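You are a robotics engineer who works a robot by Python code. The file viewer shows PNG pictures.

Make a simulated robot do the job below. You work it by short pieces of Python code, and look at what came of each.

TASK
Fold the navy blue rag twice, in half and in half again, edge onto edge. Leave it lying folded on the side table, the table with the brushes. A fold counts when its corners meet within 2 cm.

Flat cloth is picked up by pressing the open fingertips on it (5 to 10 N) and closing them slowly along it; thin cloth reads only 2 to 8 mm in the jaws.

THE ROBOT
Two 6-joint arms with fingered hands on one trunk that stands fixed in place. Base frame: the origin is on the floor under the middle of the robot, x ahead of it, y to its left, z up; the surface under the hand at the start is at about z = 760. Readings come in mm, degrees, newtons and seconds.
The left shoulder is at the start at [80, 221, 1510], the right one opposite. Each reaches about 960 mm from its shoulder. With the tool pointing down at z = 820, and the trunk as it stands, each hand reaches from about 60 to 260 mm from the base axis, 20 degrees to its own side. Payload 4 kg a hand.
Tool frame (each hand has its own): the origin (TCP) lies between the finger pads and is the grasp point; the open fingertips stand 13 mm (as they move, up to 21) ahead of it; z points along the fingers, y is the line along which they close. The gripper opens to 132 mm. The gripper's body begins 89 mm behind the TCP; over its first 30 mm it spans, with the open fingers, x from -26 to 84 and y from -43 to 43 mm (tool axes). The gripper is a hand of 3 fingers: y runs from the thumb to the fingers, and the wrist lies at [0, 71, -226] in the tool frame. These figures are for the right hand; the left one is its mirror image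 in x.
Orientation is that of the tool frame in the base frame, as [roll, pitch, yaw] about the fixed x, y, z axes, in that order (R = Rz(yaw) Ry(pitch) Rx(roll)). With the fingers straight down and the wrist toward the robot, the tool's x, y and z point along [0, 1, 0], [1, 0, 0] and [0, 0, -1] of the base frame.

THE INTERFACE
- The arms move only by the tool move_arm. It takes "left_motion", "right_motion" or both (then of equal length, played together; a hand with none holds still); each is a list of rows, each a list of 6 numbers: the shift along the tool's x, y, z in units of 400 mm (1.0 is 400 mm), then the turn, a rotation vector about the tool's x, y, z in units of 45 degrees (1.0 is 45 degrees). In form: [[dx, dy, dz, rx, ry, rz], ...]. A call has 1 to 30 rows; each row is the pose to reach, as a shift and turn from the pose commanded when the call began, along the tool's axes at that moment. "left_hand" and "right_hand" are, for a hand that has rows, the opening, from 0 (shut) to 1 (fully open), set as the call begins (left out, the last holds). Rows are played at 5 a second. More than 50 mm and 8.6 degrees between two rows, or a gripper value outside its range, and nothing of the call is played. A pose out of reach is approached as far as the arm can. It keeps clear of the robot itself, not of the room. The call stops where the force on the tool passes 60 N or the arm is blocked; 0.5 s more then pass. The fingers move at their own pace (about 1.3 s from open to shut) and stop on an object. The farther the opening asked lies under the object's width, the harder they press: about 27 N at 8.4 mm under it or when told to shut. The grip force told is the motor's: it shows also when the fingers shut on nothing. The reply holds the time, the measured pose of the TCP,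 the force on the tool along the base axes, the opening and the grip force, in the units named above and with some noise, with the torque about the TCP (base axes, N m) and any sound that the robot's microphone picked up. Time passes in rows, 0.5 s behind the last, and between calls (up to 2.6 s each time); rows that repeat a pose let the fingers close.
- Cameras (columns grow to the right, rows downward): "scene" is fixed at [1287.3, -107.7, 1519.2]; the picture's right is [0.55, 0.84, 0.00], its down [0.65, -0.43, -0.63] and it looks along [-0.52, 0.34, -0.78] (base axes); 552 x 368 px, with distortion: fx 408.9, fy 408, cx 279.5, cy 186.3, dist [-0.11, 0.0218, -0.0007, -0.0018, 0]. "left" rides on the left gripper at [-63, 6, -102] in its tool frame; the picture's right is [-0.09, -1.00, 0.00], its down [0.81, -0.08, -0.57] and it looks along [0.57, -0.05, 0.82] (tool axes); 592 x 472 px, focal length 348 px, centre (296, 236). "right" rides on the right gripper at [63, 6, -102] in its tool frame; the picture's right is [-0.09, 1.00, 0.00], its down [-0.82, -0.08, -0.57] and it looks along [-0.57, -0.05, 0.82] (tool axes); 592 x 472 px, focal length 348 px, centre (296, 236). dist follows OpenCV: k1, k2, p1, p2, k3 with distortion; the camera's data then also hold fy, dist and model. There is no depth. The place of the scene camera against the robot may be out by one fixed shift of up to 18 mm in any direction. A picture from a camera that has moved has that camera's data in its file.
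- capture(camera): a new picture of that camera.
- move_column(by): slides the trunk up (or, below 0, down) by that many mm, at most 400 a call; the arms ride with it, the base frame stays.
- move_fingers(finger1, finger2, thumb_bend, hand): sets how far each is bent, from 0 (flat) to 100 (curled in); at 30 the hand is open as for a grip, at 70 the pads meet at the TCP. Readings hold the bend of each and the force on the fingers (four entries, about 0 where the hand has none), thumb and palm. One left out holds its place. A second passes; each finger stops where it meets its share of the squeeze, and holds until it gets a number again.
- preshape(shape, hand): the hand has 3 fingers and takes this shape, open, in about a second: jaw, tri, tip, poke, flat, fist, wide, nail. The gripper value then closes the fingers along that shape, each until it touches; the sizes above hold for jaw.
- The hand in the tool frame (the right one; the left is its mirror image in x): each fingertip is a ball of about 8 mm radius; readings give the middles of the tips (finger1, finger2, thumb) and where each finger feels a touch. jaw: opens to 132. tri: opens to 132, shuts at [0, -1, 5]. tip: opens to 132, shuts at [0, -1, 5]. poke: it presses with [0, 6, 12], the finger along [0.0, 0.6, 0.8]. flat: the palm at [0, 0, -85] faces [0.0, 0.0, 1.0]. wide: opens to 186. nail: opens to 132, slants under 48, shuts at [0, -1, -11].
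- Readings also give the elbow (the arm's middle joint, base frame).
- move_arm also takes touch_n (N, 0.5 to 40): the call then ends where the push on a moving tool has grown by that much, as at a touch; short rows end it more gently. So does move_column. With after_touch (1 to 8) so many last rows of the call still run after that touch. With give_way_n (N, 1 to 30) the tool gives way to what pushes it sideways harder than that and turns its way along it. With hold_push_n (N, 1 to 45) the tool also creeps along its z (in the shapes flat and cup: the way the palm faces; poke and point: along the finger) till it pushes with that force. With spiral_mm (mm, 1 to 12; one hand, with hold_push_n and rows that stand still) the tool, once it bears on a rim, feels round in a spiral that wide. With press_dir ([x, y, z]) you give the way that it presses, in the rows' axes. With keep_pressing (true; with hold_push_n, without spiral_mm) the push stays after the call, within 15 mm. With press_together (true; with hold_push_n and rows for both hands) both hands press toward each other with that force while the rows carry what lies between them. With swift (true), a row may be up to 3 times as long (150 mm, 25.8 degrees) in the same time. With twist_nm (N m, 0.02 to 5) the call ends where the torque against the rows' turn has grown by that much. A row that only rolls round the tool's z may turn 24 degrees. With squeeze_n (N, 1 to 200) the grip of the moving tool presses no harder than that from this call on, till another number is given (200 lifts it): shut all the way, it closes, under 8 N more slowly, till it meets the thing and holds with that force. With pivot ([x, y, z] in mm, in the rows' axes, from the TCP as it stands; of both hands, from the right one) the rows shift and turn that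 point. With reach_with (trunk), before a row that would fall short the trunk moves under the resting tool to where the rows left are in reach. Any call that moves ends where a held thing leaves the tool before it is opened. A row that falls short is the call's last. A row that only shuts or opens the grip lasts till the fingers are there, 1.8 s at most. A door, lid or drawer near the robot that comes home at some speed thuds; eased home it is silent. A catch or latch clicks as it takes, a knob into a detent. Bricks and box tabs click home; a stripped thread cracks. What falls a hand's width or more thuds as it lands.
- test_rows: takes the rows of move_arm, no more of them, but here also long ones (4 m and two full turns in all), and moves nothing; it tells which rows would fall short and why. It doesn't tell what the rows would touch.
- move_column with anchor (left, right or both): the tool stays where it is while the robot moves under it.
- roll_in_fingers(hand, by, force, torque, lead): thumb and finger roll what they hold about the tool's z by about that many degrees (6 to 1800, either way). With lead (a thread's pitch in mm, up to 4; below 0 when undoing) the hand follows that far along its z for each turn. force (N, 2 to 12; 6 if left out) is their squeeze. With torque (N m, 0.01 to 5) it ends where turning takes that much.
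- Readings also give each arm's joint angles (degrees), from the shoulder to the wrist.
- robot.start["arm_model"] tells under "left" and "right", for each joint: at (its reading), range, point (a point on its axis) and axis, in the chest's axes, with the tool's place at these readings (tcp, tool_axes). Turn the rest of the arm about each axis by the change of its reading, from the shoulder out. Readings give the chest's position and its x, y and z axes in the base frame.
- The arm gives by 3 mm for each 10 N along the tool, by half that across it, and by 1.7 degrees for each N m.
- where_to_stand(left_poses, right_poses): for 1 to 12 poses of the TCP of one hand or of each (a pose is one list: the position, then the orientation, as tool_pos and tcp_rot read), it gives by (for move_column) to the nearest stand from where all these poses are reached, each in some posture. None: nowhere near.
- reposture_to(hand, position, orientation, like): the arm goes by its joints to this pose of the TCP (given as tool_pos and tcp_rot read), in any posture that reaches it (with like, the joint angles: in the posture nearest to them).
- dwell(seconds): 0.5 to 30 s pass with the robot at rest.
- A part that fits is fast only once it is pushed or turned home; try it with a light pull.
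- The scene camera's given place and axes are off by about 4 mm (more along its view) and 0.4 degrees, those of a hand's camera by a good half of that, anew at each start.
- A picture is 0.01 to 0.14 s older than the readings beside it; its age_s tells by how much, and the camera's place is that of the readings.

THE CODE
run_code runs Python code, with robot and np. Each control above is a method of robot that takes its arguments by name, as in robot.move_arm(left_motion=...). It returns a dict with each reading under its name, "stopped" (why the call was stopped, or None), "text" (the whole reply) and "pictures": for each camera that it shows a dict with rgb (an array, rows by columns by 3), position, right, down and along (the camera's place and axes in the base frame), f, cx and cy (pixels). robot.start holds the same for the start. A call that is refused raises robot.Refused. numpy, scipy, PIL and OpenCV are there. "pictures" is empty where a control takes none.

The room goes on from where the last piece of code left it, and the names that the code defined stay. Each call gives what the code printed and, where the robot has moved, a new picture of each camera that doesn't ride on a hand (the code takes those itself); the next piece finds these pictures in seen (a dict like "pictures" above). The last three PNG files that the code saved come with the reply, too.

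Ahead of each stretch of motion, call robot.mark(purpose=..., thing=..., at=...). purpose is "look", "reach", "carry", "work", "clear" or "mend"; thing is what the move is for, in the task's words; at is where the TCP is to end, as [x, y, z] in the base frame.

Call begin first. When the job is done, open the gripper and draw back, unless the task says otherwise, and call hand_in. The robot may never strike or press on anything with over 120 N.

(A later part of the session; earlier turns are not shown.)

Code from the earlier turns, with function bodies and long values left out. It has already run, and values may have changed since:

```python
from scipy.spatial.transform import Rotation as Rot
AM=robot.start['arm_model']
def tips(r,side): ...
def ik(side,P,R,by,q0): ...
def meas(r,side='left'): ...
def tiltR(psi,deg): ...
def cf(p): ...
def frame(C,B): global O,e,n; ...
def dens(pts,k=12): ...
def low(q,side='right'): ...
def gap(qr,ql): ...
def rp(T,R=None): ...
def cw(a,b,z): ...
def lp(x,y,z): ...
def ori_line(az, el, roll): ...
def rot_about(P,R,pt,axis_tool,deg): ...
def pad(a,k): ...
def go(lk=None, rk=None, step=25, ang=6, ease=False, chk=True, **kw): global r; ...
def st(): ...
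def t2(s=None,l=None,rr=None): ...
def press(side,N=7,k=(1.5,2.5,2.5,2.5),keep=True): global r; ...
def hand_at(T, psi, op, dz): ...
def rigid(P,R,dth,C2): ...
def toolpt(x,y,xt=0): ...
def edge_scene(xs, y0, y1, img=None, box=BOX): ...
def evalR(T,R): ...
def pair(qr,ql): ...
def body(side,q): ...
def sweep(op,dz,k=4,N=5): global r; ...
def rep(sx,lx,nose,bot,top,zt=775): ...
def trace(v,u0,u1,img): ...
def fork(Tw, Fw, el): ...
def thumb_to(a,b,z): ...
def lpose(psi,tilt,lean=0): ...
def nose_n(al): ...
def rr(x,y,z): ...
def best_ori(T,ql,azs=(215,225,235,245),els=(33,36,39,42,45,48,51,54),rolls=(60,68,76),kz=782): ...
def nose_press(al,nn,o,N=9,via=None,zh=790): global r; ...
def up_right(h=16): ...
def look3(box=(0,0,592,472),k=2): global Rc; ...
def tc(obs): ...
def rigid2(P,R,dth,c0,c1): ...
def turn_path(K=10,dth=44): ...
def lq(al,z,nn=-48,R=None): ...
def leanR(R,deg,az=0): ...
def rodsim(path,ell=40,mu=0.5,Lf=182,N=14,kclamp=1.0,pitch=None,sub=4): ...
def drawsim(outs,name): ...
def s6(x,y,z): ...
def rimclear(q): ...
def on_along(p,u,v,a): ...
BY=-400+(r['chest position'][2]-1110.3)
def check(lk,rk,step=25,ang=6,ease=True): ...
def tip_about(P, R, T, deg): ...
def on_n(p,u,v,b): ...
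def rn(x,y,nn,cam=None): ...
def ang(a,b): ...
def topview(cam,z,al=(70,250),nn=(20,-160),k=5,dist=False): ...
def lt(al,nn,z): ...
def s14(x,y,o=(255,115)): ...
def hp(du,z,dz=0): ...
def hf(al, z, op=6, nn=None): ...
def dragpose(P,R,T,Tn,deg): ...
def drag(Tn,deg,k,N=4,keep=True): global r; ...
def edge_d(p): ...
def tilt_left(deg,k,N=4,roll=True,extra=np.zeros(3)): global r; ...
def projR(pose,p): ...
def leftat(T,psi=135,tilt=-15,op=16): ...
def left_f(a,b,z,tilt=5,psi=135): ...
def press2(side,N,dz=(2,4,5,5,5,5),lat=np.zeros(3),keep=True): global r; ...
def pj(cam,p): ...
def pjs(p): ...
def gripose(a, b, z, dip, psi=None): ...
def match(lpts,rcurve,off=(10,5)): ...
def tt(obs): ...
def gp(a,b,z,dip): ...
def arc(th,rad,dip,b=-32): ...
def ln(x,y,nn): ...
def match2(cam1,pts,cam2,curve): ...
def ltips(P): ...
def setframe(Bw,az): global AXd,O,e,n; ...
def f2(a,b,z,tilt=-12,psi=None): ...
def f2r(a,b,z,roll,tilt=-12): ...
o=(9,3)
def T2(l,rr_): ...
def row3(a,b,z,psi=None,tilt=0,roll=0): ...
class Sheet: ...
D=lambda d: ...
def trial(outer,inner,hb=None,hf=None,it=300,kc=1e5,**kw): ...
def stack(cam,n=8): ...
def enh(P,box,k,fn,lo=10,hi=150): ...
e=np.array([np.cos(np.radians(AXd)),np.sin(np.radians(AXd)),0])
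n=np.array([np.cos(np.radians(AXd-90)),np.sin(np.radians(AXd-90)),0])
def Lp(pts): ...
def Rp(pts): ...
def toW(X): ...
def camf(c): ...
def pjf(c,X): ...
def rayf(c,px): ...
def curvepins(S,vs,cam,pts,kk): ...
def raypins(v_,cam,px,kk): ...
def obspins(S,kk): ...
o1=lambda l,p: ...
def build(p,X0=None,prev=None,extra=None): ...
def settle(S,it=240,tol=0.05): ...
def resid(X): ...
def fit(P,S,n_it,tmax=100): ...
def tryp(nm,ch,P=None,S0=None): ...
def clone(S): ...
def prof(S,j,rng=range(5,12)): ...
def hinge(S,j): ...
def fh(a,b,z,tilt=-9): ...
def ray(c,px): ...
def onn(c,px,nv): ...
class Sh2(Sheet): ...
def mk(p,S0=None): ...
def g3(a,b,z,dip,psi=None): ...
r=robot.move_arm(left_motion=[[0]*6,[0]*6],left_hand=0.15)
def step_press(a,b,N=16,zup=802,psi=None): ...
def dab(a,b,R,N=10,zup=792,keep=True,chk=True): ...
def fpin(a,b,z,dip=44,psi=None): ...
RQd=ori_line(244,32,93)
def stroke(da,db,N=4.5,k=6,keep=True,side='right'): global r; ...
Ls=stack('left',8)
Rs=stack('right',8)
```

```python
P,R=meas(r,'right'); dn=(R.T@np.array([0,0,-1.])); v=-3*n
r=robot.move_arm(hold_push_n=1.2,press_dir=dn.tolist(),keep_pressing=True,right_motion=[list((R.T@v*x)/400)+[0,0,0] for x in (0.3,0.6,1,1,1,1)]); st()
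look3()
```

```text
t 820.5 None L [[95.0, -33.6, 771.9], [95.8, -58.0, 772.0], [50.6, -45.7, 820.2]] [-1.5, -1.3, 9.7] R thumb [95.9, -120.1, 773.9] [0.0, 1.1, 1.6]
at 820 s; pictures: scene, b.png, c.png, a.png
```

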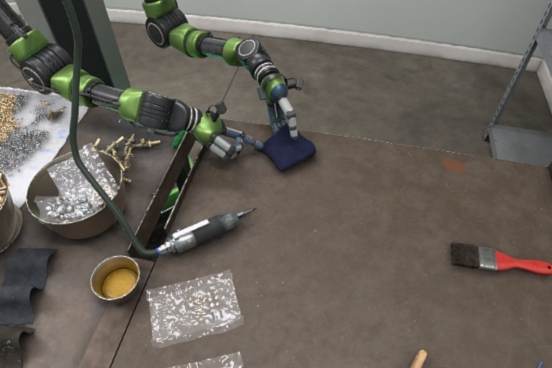

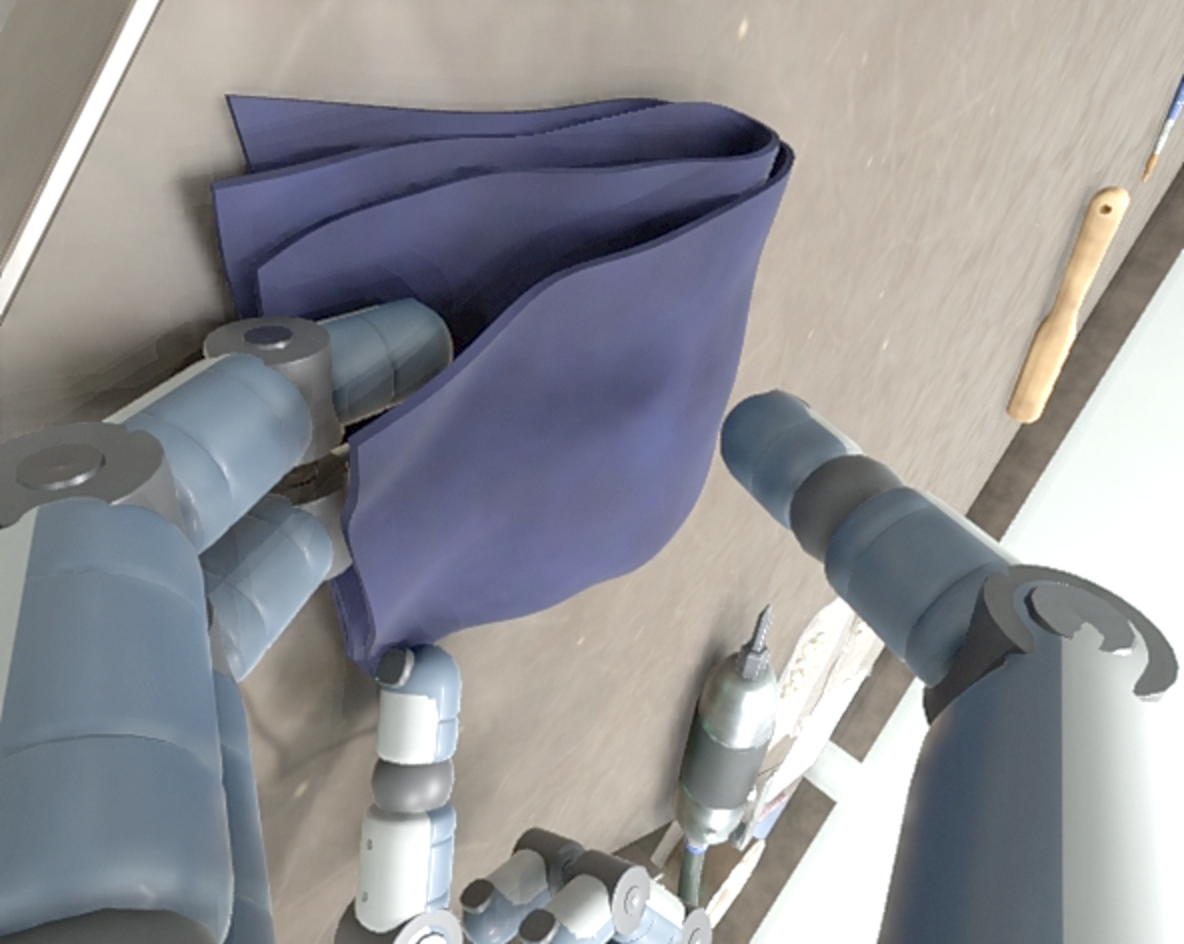

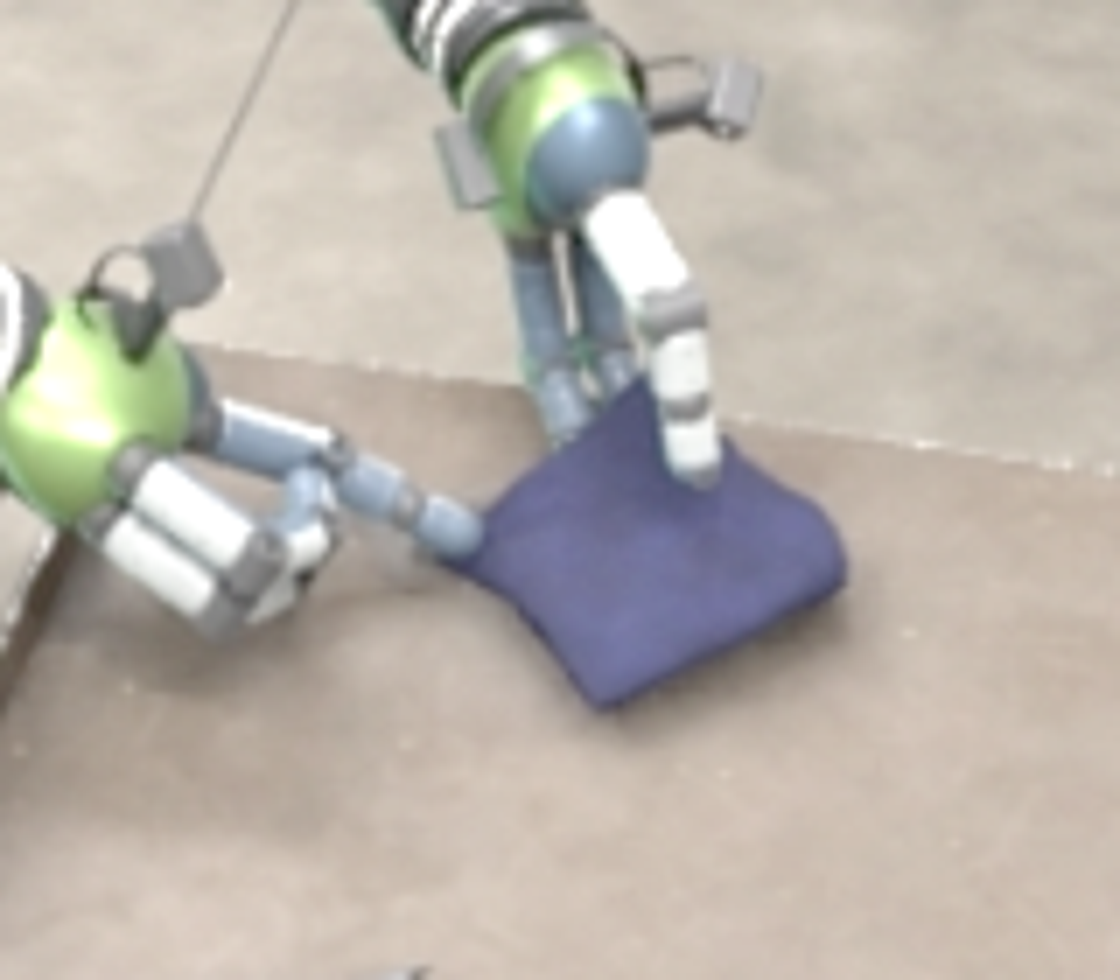

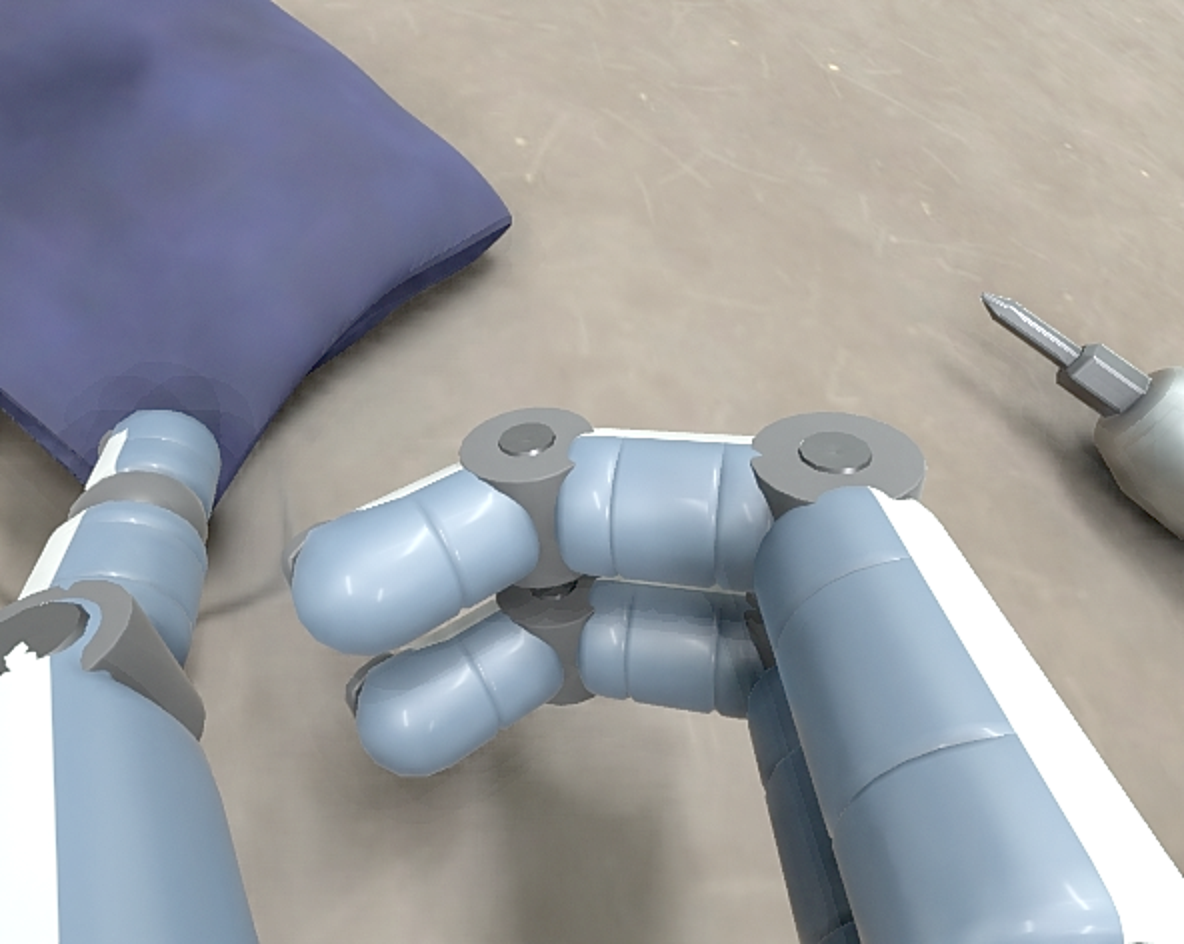

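```python
print('hem',[rr(x,y,768).tolist() for x,y in ((218,505),(260,440),(310,370))])
press2('right',8,dz=(2,3,3,3),keep=False)
rk=[rp(cw(95,-120,790),RQd),rp(cw(92,-116,812),RQd),rp(cw(82,-103,818),RQd)]
robot.mark(purpose='reach',thing='navy blue rag',at=rk[-1][0].round().tolist())
go(None,rk,step=12)
look3()
```

```text
hem [[95.6, -125.9, 768.0], [81.8, -118.9, 768.0], [64.2, -111.0, 768.0]]
t 821.5 None L [[95.1, -34.0, 773.2], [94.9, -57.4, 773.3], [50.9, -45.8, 820.0]] [-1.0, 0.3, 12.1] R thumb [95.6, -117.5, 770.6] [0.0, 0.0, 7.7]
rows 6 err 0.0 gap 43.0 hose 94.0 low 869.0
t 824.0 None L [[95.1, -32.8, 771.9], [94.1, -58.0, 771.9], [50.5, -45.6, 820.4]] [-1.0, -0.3, 12.6] R thumb [81.8, -103.1, 814.6] [1.1, 0.0, -0.2]
at 824 s; pictures: scene, b.png, c.png, a.png
```

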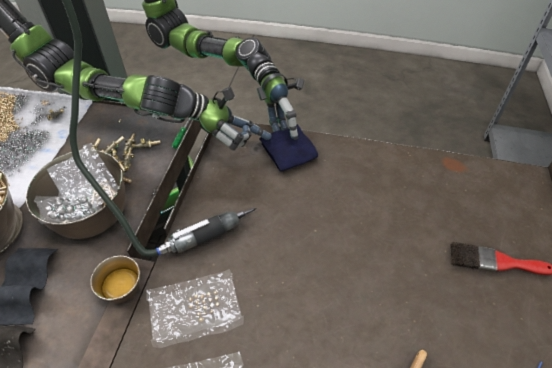

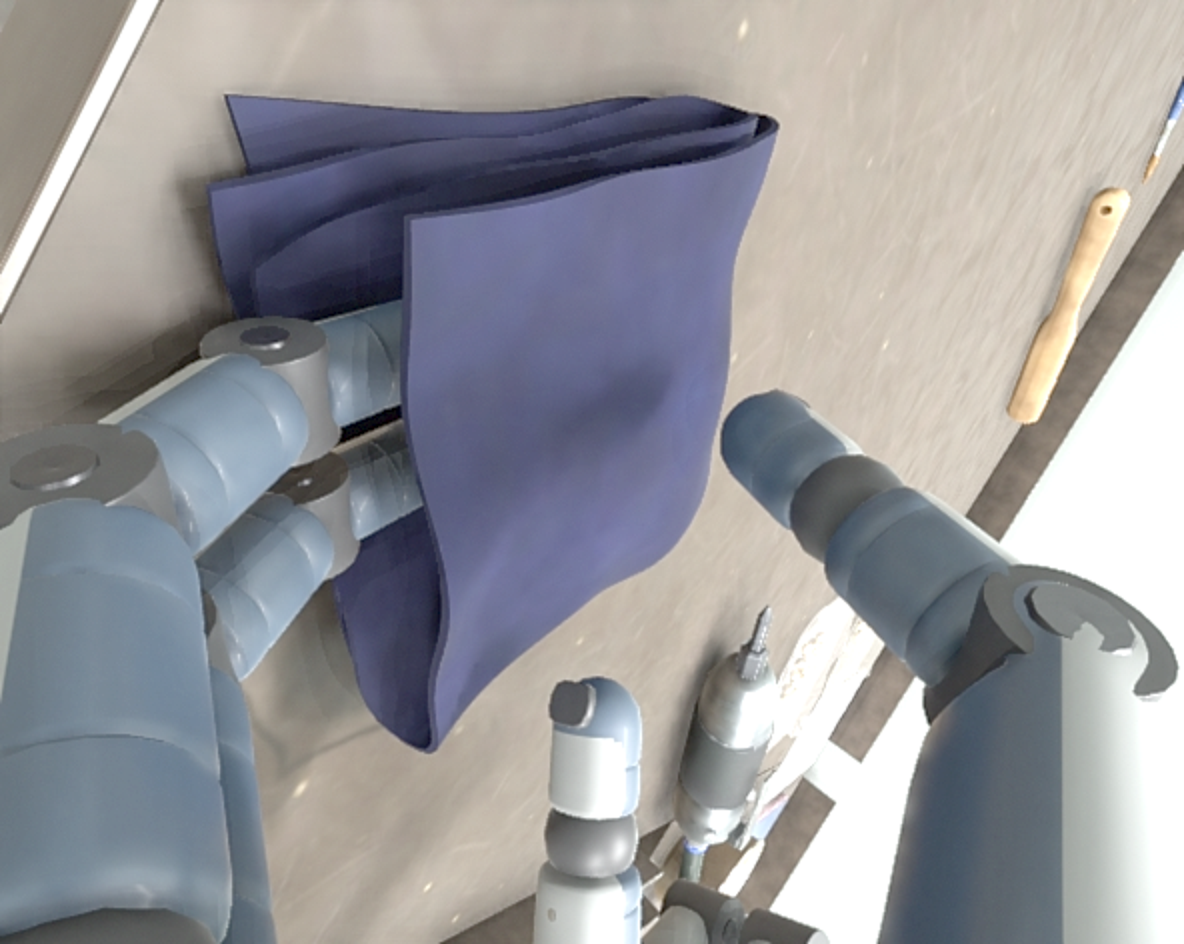

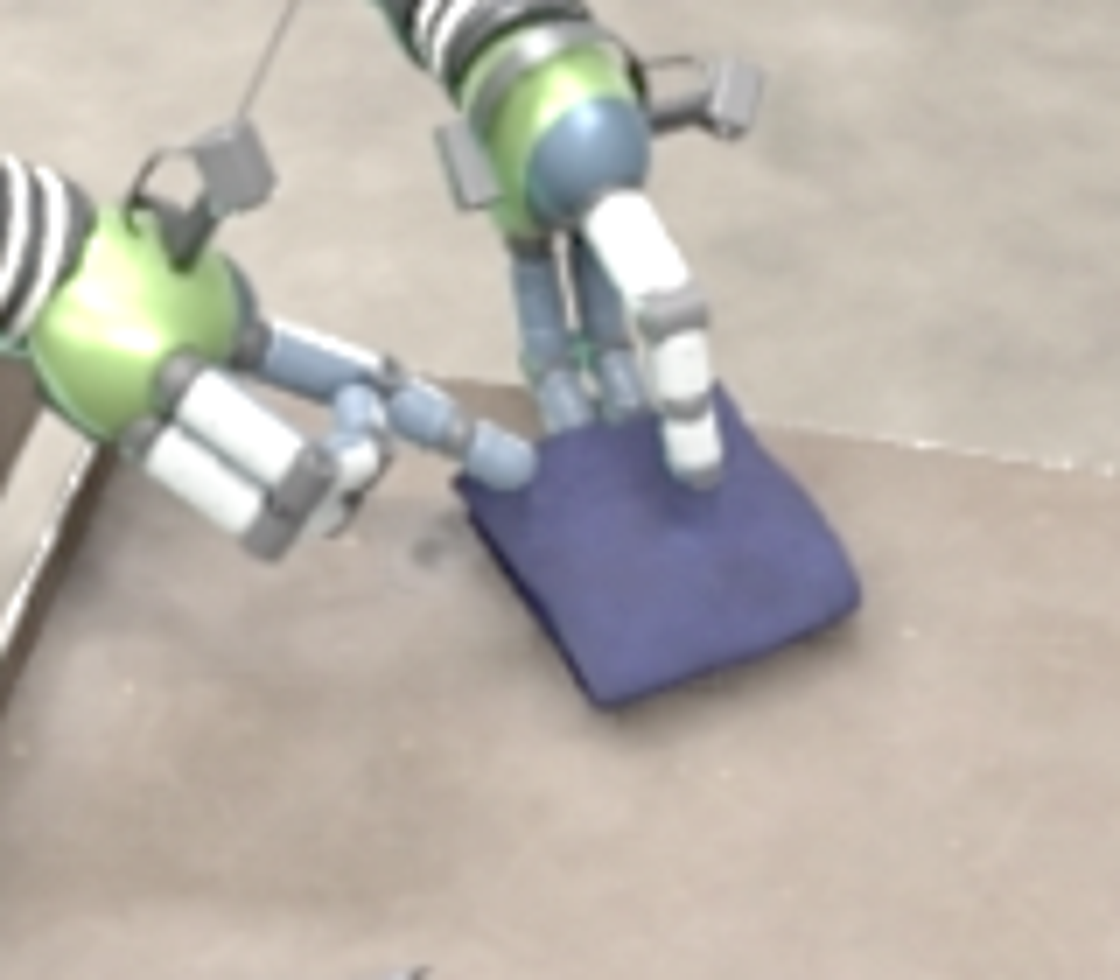

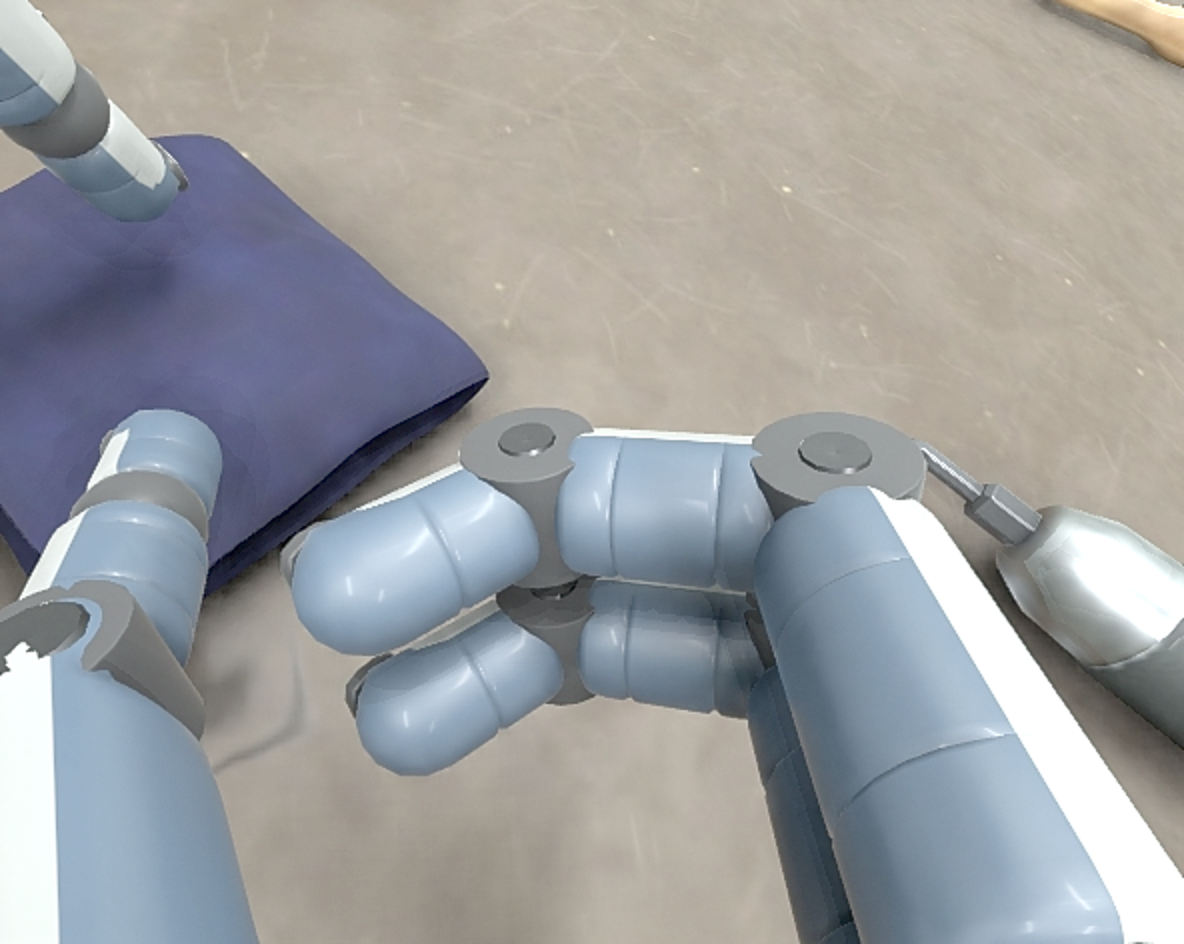

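```python
print('C',t2(s=(718,380),l=(406,215)),'NR',t2(s=(451,480),l=(431,752)))
print('B',lp(226,95,765),'A',lp(208,186,769),'D',lp(255,270,769))
hem_L=[(460,715),(500,675),(550,633),(600,592),(650,567)]
hem_R=[(207,572),(260,530),(310,490),(350,455),(400,422),(450,395),(488,377)]
match(hem_L,hem_R,off=o)
Ls=stack('left',8); enh(Ls,(150,230,290,390),7,'a.png',10,170)
```

```text
C ([108.1, -6.5, 795.4], 1.4) NR ([107.1, -115.5, 791.8], 1.8)
B [114.4   0.1 765. ] A [120.3  -9.4 769. ] D [116.4 -20.8 769. ]
(460, 715) [  97.5 -119.1  788. ] 48.8
(500, 675) [  87.  -113.2  789. ] 2.3
(550, 633) [  70.7 -112.3  788. ] 0.7
(600, 592) [  52.8 -110.5  787.5] 1.6
(650, 567) [  35.  -111.1  789.5] 0.7
at 824 s; pictures: a.png
```

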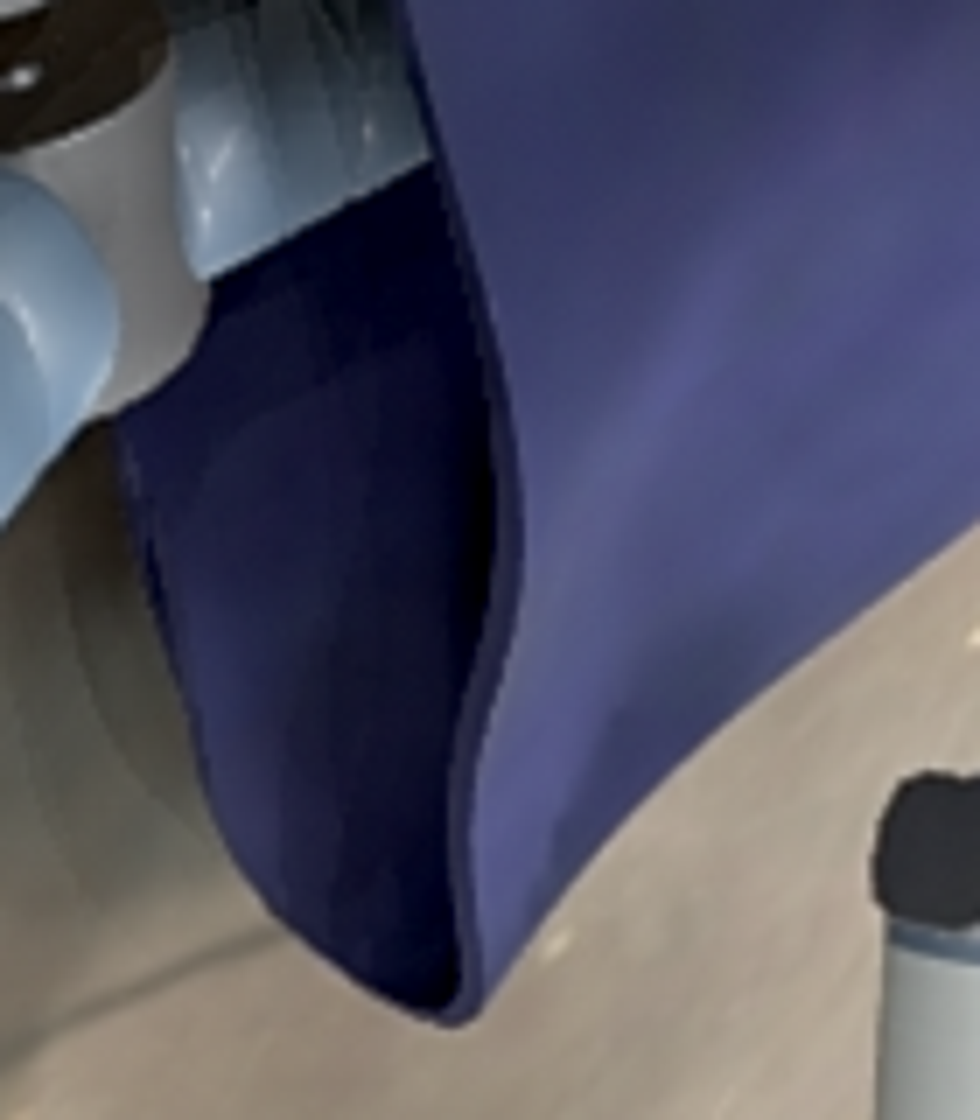

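```python
print(AM['left']['range'],AM['right']['range'])
ql=np.array(r['left_joint angles']); qr=np.array(r['right_joint angles'])
Rz180=Rot.from_euler('z',180,degrees=True).as_matrix()
def best_ik(side,P,R,q0):
    out=[]
    for d in ((0,0,0),(0,0,-170),(0,0,170),(-150,1,150),(150,1,-150),(-150,1,-150)):
        q=np.array(q0,float); q[4]+=d[0]; q[6]+=d[2]
        if d[1]: q[5]=-q[5]
        out.append(ik(side,P,R,BY,q))
    return sorted(out,key=lambda x:round(x[1],1))[0]
for psi in (130,150,172,200,217):
    for dip in (15,35,55):
        R=tiltR(psi,-(90-dip))@Rz180; q,e_=best_ik('left',cw(90,-22,805),R,ql); print('L flip',psi,dip,round(e_,1),q.round())
for psi in (100,127,150):
    for dip in (60,75,90):
        R=tiltR(psi,-(90-dip)); q,e_=best_ik('left',cw(80,-32,800),R,ql); print('L',psi,dip,round(e_,1),q.round())
```

```text
[[-107.0, 107.0], [-66.0, 124.0], [0.0, 0.0], [2.0, 147.0], [-164.0, 164.0], [-115.0, 115.0], [-172.0, 172.0]] [[-107.0, 107.0], [-66.0, 124.0], [0.0, 0.0], [2.0, 147.0], [-164.0, 164.0], [-115.0, 115.0], [-172.0, 172.0]]
L flip 130 15 0.0 [ 32.  28.   0.  69.  35. -91. -79.]
L flip 130 35 0.0 [  26.   31.    0.   74.   15. -101.  -73.]
L flip 130 55 0.0 [  19.   36.    0.   73.   -5. -110.  -71.]
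L flip 150 15 0.0 [ 29.  17.   0.  85.  30. -84. -58.]
L flip 150 35 0.0 [  24.   23.    0.   86.   12. -100.  -51.]
L flip 150 55 0.0 [  18.   32.    0.   79.   -4. -114.  -50.]
L flip 172 15 0.0 [ 23.   9.   0.  97.  18. -75. -30.]
L flip 172 35 0.0 [ 19.  18.   0.  94.   7. -99. -25.]
L flip 172 55 6.1 [  16.   29.    0.   82.   -2. -116.  -25.]
L flip 200 15 0.0 [ 10.   6.   0. 100.  -6. -72.  10.]
L flip 200 35 0.0 [ 11.  16.   0.  97.  -2. -98.   8.]
L flip 200 55 9.9 [  12.   28.    0.   83.    1. -116.    8.]
L flip 217 15 0.0 [  2.  10.   0.  96. -20. -76.  34.]
L flip 217 35 0.0 [  6.  19.   0.  94.  -8. -99.  29.]
L flip 217 55 4.9 [  10.   30.    0.   82.    2. -116.   28.]
L 100 60 0.0 [  27.   51.    0.   33.   68. -104.   78.]
L 100 75 0.0 [  23.   45.    0.   50.   55. -104.   87.]
L 100 90 0.0 [  18.   43.    0.   58.   41. -104.   91.]
L 127 60 0.0 [ 28.  31.   0.  69.  69. -85. 102.]
L 127 75 0.0 [ 23.  33.   0.  71.  53. -88. 110.]
L 127 90 0.0 [ 18.  37.   0.  70.  37. -91. 115.]
L 150 60 0.0 [ 25.  20.   0.  86.  58. -65. 119.]
L 150 75 0.0 [ 21.  26.   0.  84.  42. -73. 130.]
L 150 90 0.0 [ 17.  33.   0.  77.  28. -81. 136.]
at 824 s; pictures: none, as the robot has not moved
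```

```python
def hem_stroke(a,b0,L,N=1.5,R=None):
    global r
    R=RQd if R is None else R
    robot.mark(purpose='work',thing='navy blue rag',at=rp(cw(a,b0-3-L,773),R)[0].round().tolist())
    go(None,[rp(cw(a,b0,804),R),rp(cw(a,b0-3,778),R)],step=11)
    P,Rm=meas(r,'right'); dn=(Rm.T@np.array([0,0,-1.])); z=cf(tips(r,'right')[2])[2]; d0=max(z-776,0)
    k=int(np.ceil(L/3.5)); f=list(np.linspace(0,1,k+1))+[1]
    r=robot.move_arm(hold_push_n=N,press_dir=dn.tolist(),keep_pressing=True,right_motion=[list((Rm.T@(-L*n)*x+dn*(d0+2*x))/400)+[0,0,0] for x in f]); st()
hem_stroke(80,-101,19)
look3()
```

```text
rows 4 err 0.0 gap 31.0 hose 98.0 low 884.0
t 825.3 None L [[95.3, -32.8, 772.0], [95.5, -57.6, 772.6], [50.4, -45.5, 820.3]] [-0.2, -1.6, 11.8] R thumb [79.2, -102.6, 778.2] [-0.5, 0.0, 1.0]
t 827.2 None L [[95.3, -32.8, 772.0], [95.6, -57.6, 772.6], [50.5, -45.6, 820.3]] [0.7, -0.8, 12.4] R thumb [79.0, -124.3, 774.9] [-0.5, 0.4, 1.1]
at 827 s; pictures: scene, b.png, c.png, a.png
```

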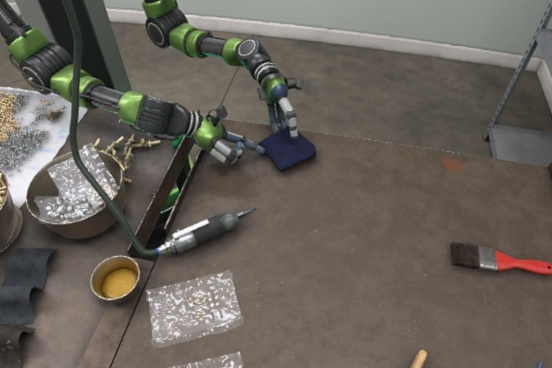

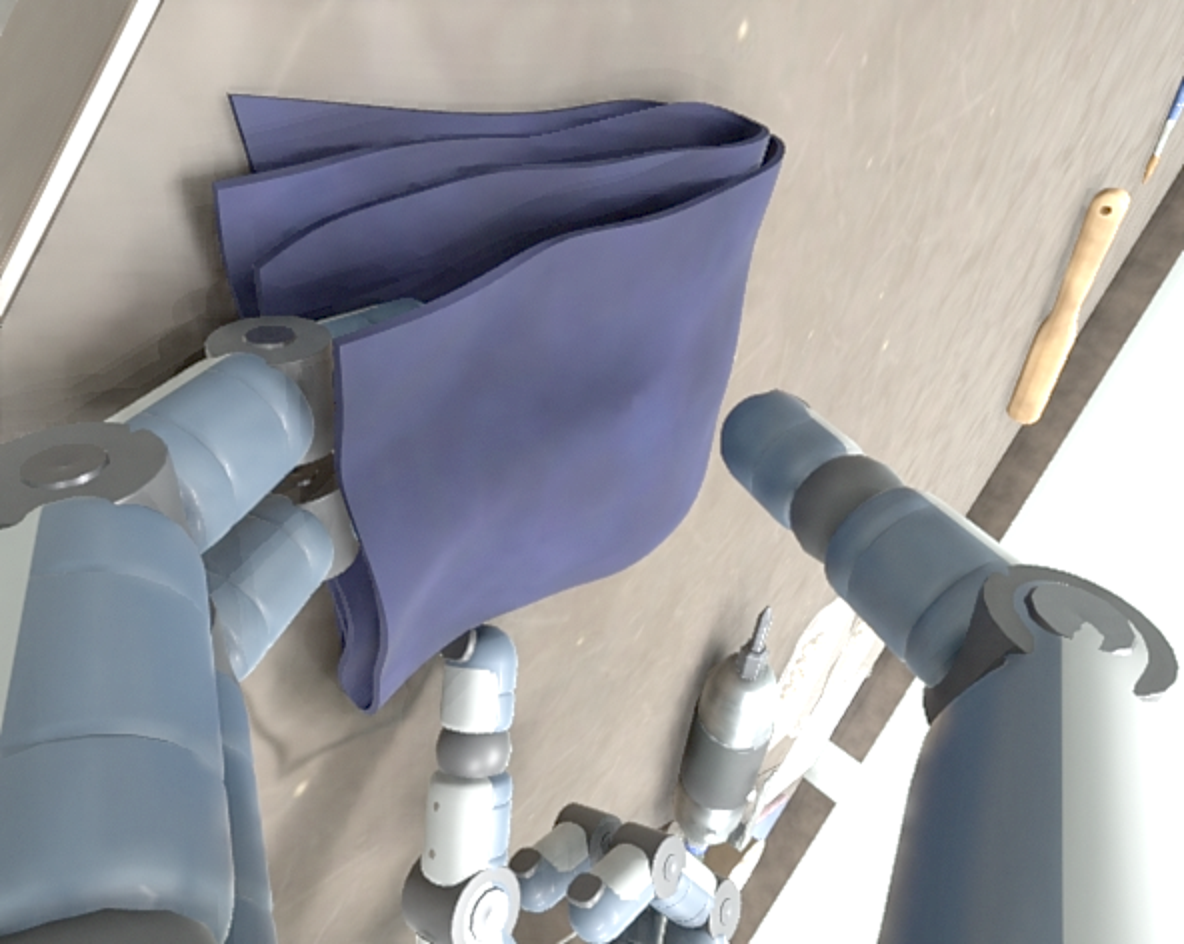

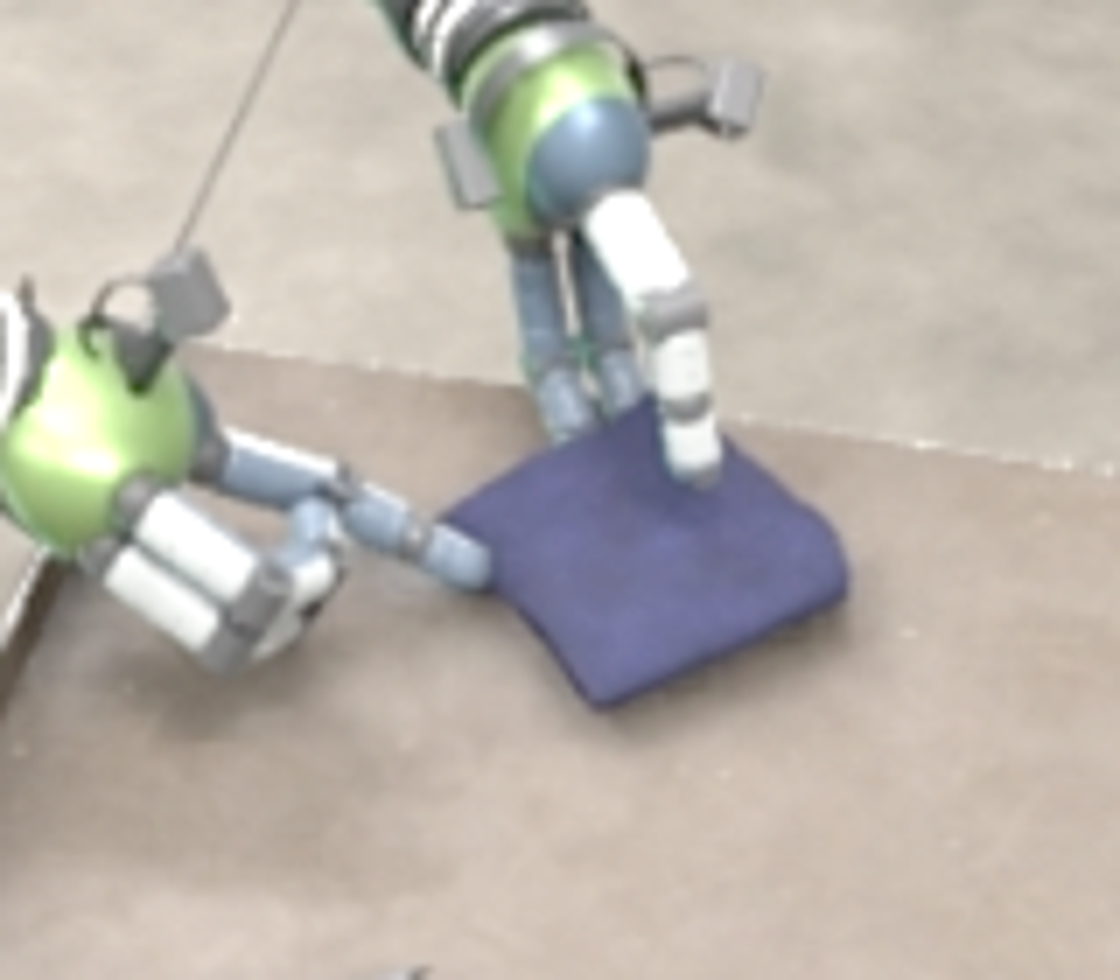

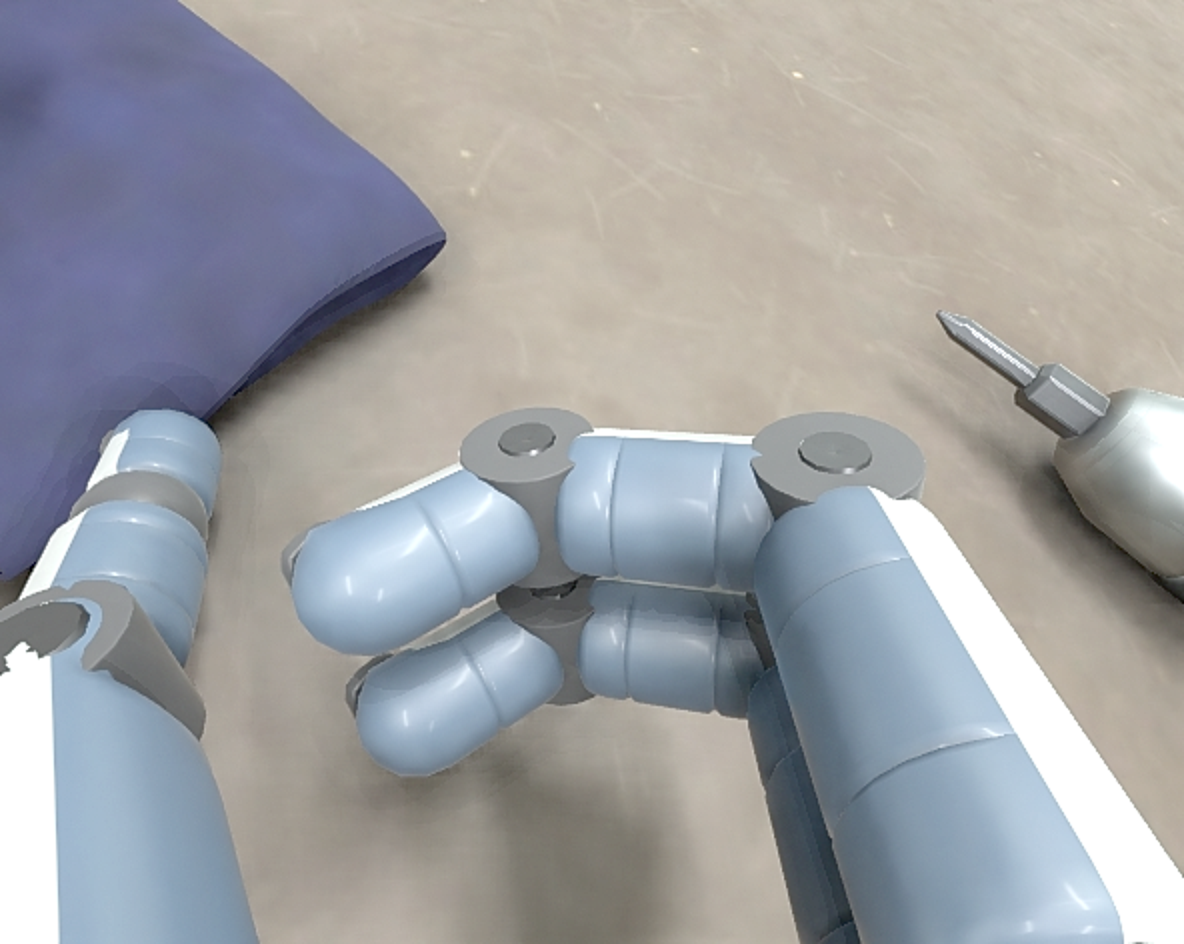

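```python
print('hem',[rr(x,y,768).tolist() for x,y in ((0,578),(205,418),(240,385),(300,320))], 'NR',t2(s=(440,520),l=(371,712)),'C',lp(335,340,795))
def set_back(db=6,N=6):
    global r
    P,Rm=meas(r,'right'); dn=(Rm.T@np.array([0,0,-1.]))
    r=robot.move_arm(hold_push_n=N,press_dir=dn.tolist(),keep_pressing=True,right_motion=[list((Rm.T@(db*n)*x+dn*y)/400)+[0,0,0] for x,y in ((0.5,0),(1,0),(1,2),(1,3),(1,3))]); st()
set_back()
look3()
```

```text
hem [[112.0, -120.4, 768.0], [70.1, -113.5, 768.0], [60.5, -110.8, 768.0], [40.8, -104.0, 768.0]] NR ([109.1, -120.2, 771.8], 2.2) C [119.2 -20.8 795. ]
t 828.9 None L [[95.2, -32.8, 771.9], [95.5, -57.6, 772.5], [50.6, -45.6, 820.5]] [-0.1, -0.7, 10.4] R thumb [78.1, -116.3, 770.2] [-0.6, -0.5, 7.1]
at 829 s; pictures: scene, b.png, c.png, a.png
```

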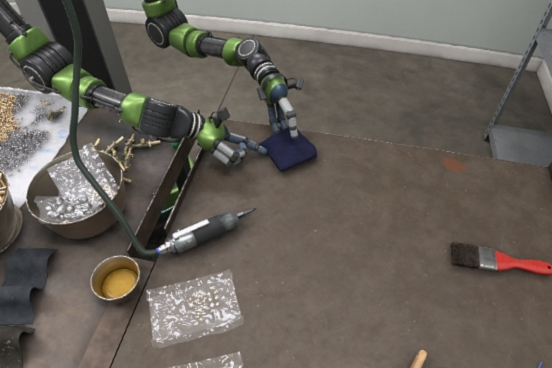

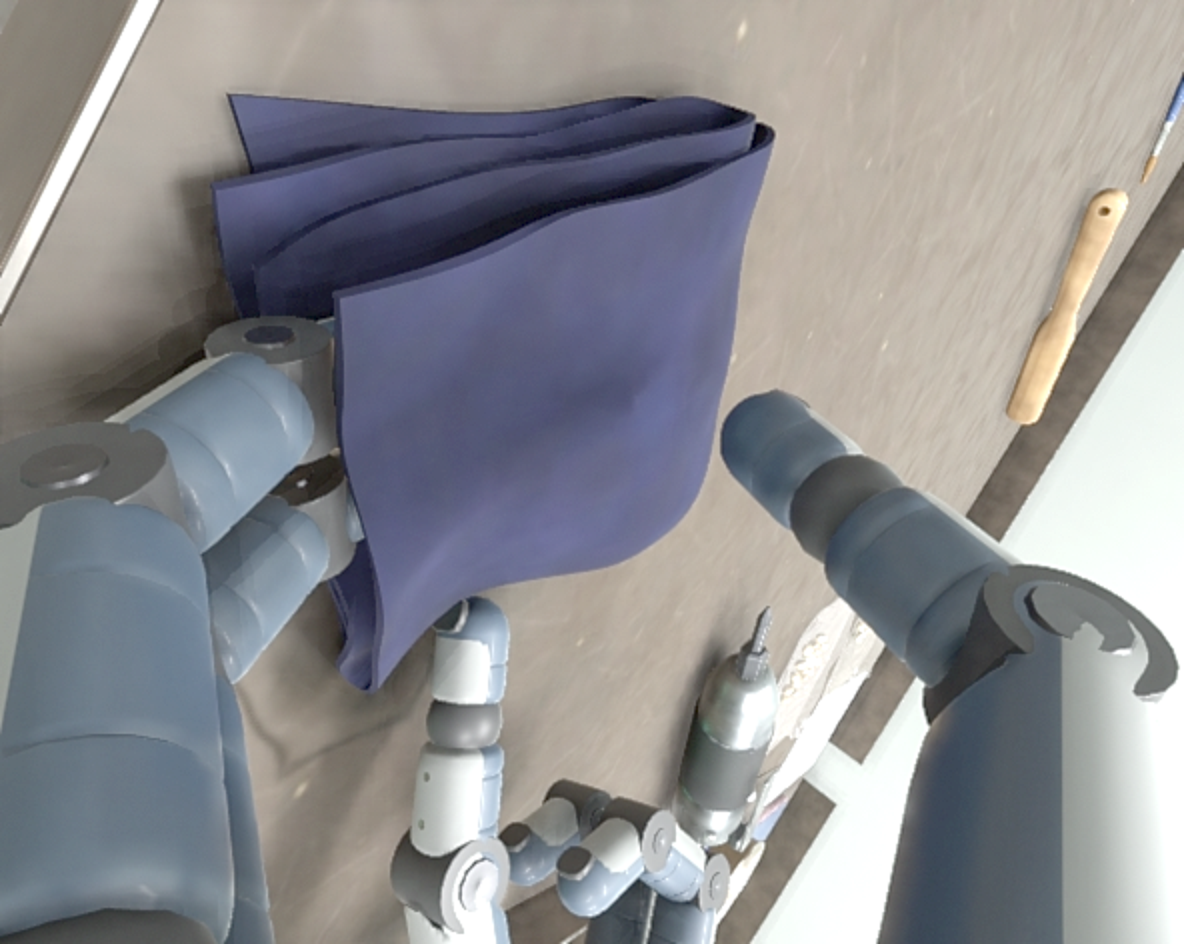

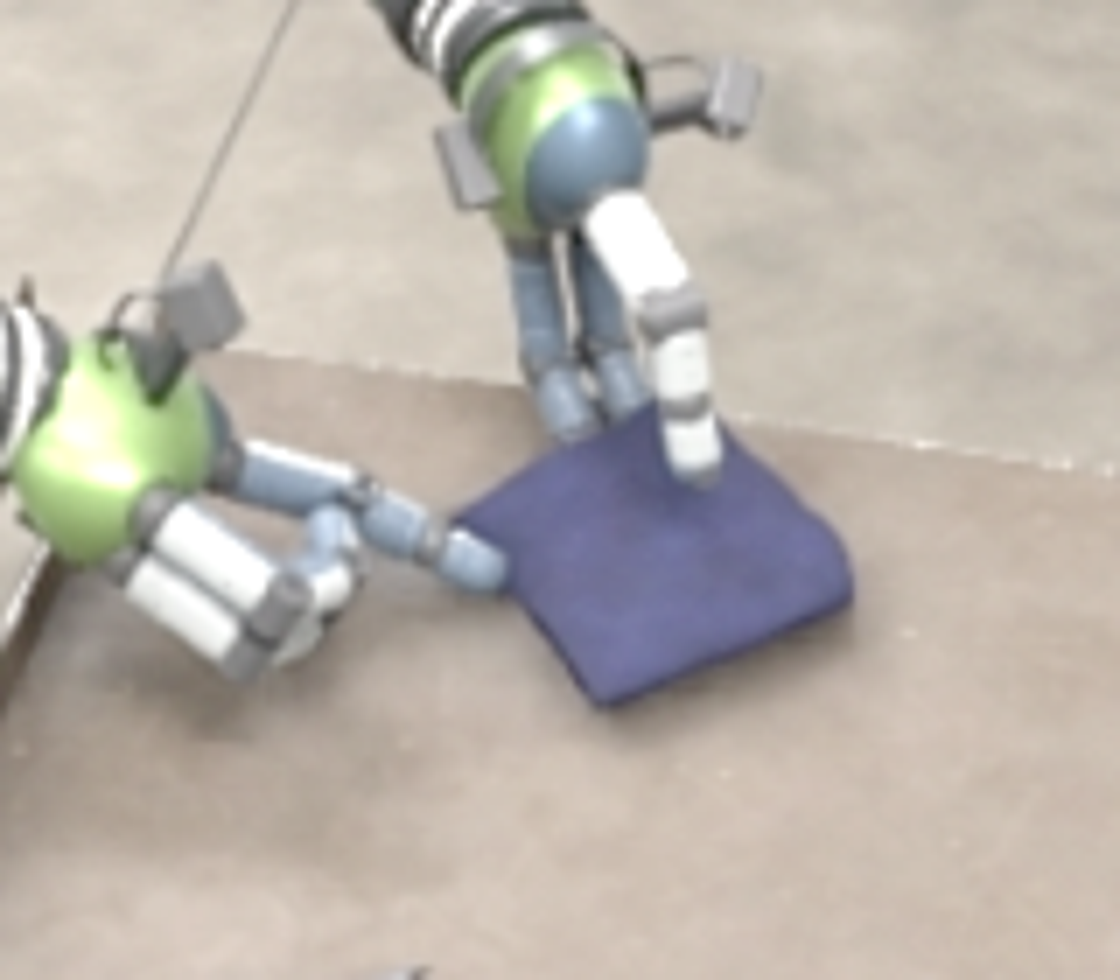

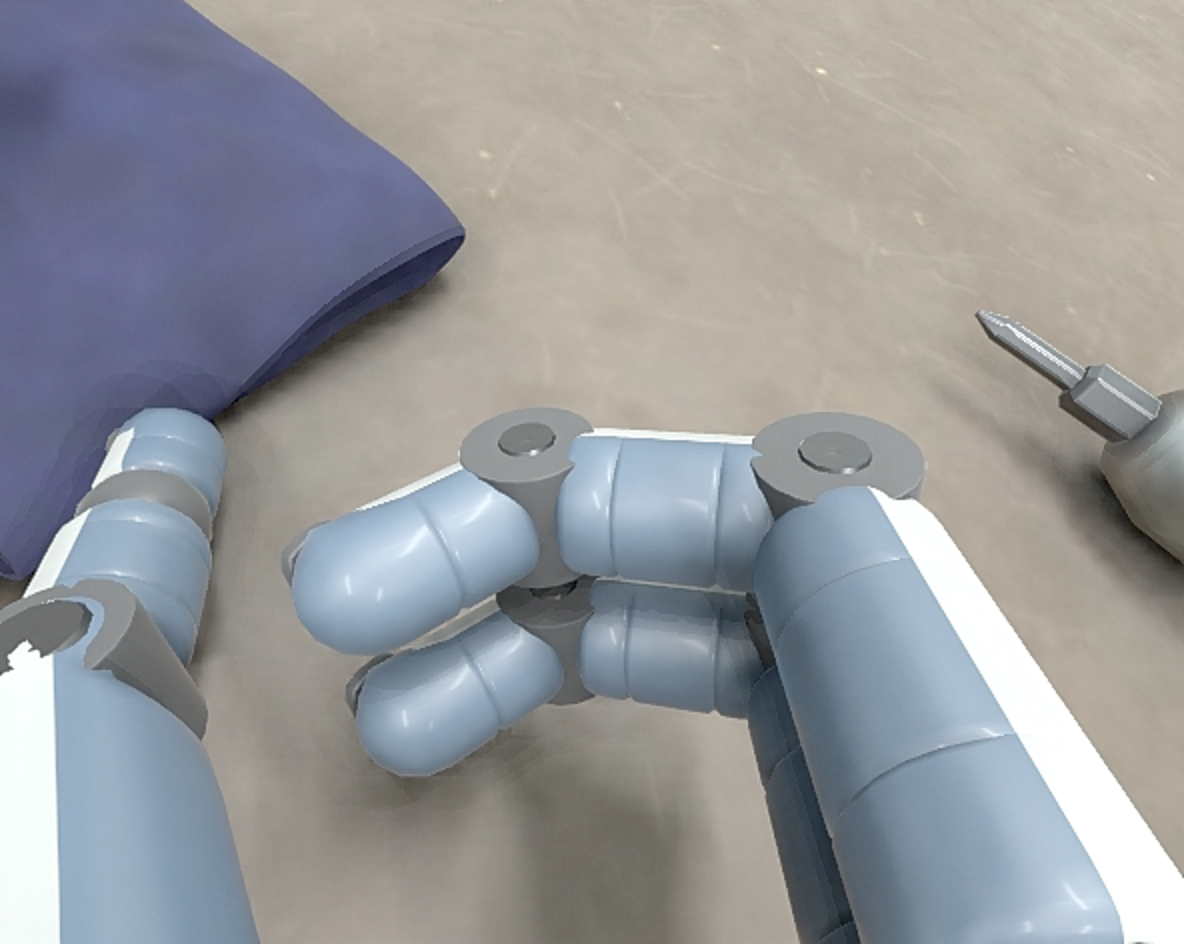

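```python
rk=[rp(cw(78,-120,790),RQd),rp(cw(74,-114,810),RQd),rp(cw(63,-100,816),RQd)]
robot.mark(purpose='reach',thing='navy blue rag',at=rk[-1][0].round().tolist())
go(None,rk,step=12)
look3()
```

```text
rows 6 err 0.0 gap 35.0 hose 86.0 low 879.0
t 830.6 None L [[95.3, -32.8, 772.1], [95.5, -57.6, 772.7], [50.4, -45.5, 820.4]] [-0.6, -1.0, 11.9] R thumb [64.3, -101.2, 811.3] [0.0, -0.3, -0.6]
at 831 s; pictures: scene, b.png, c.png, a.png
```

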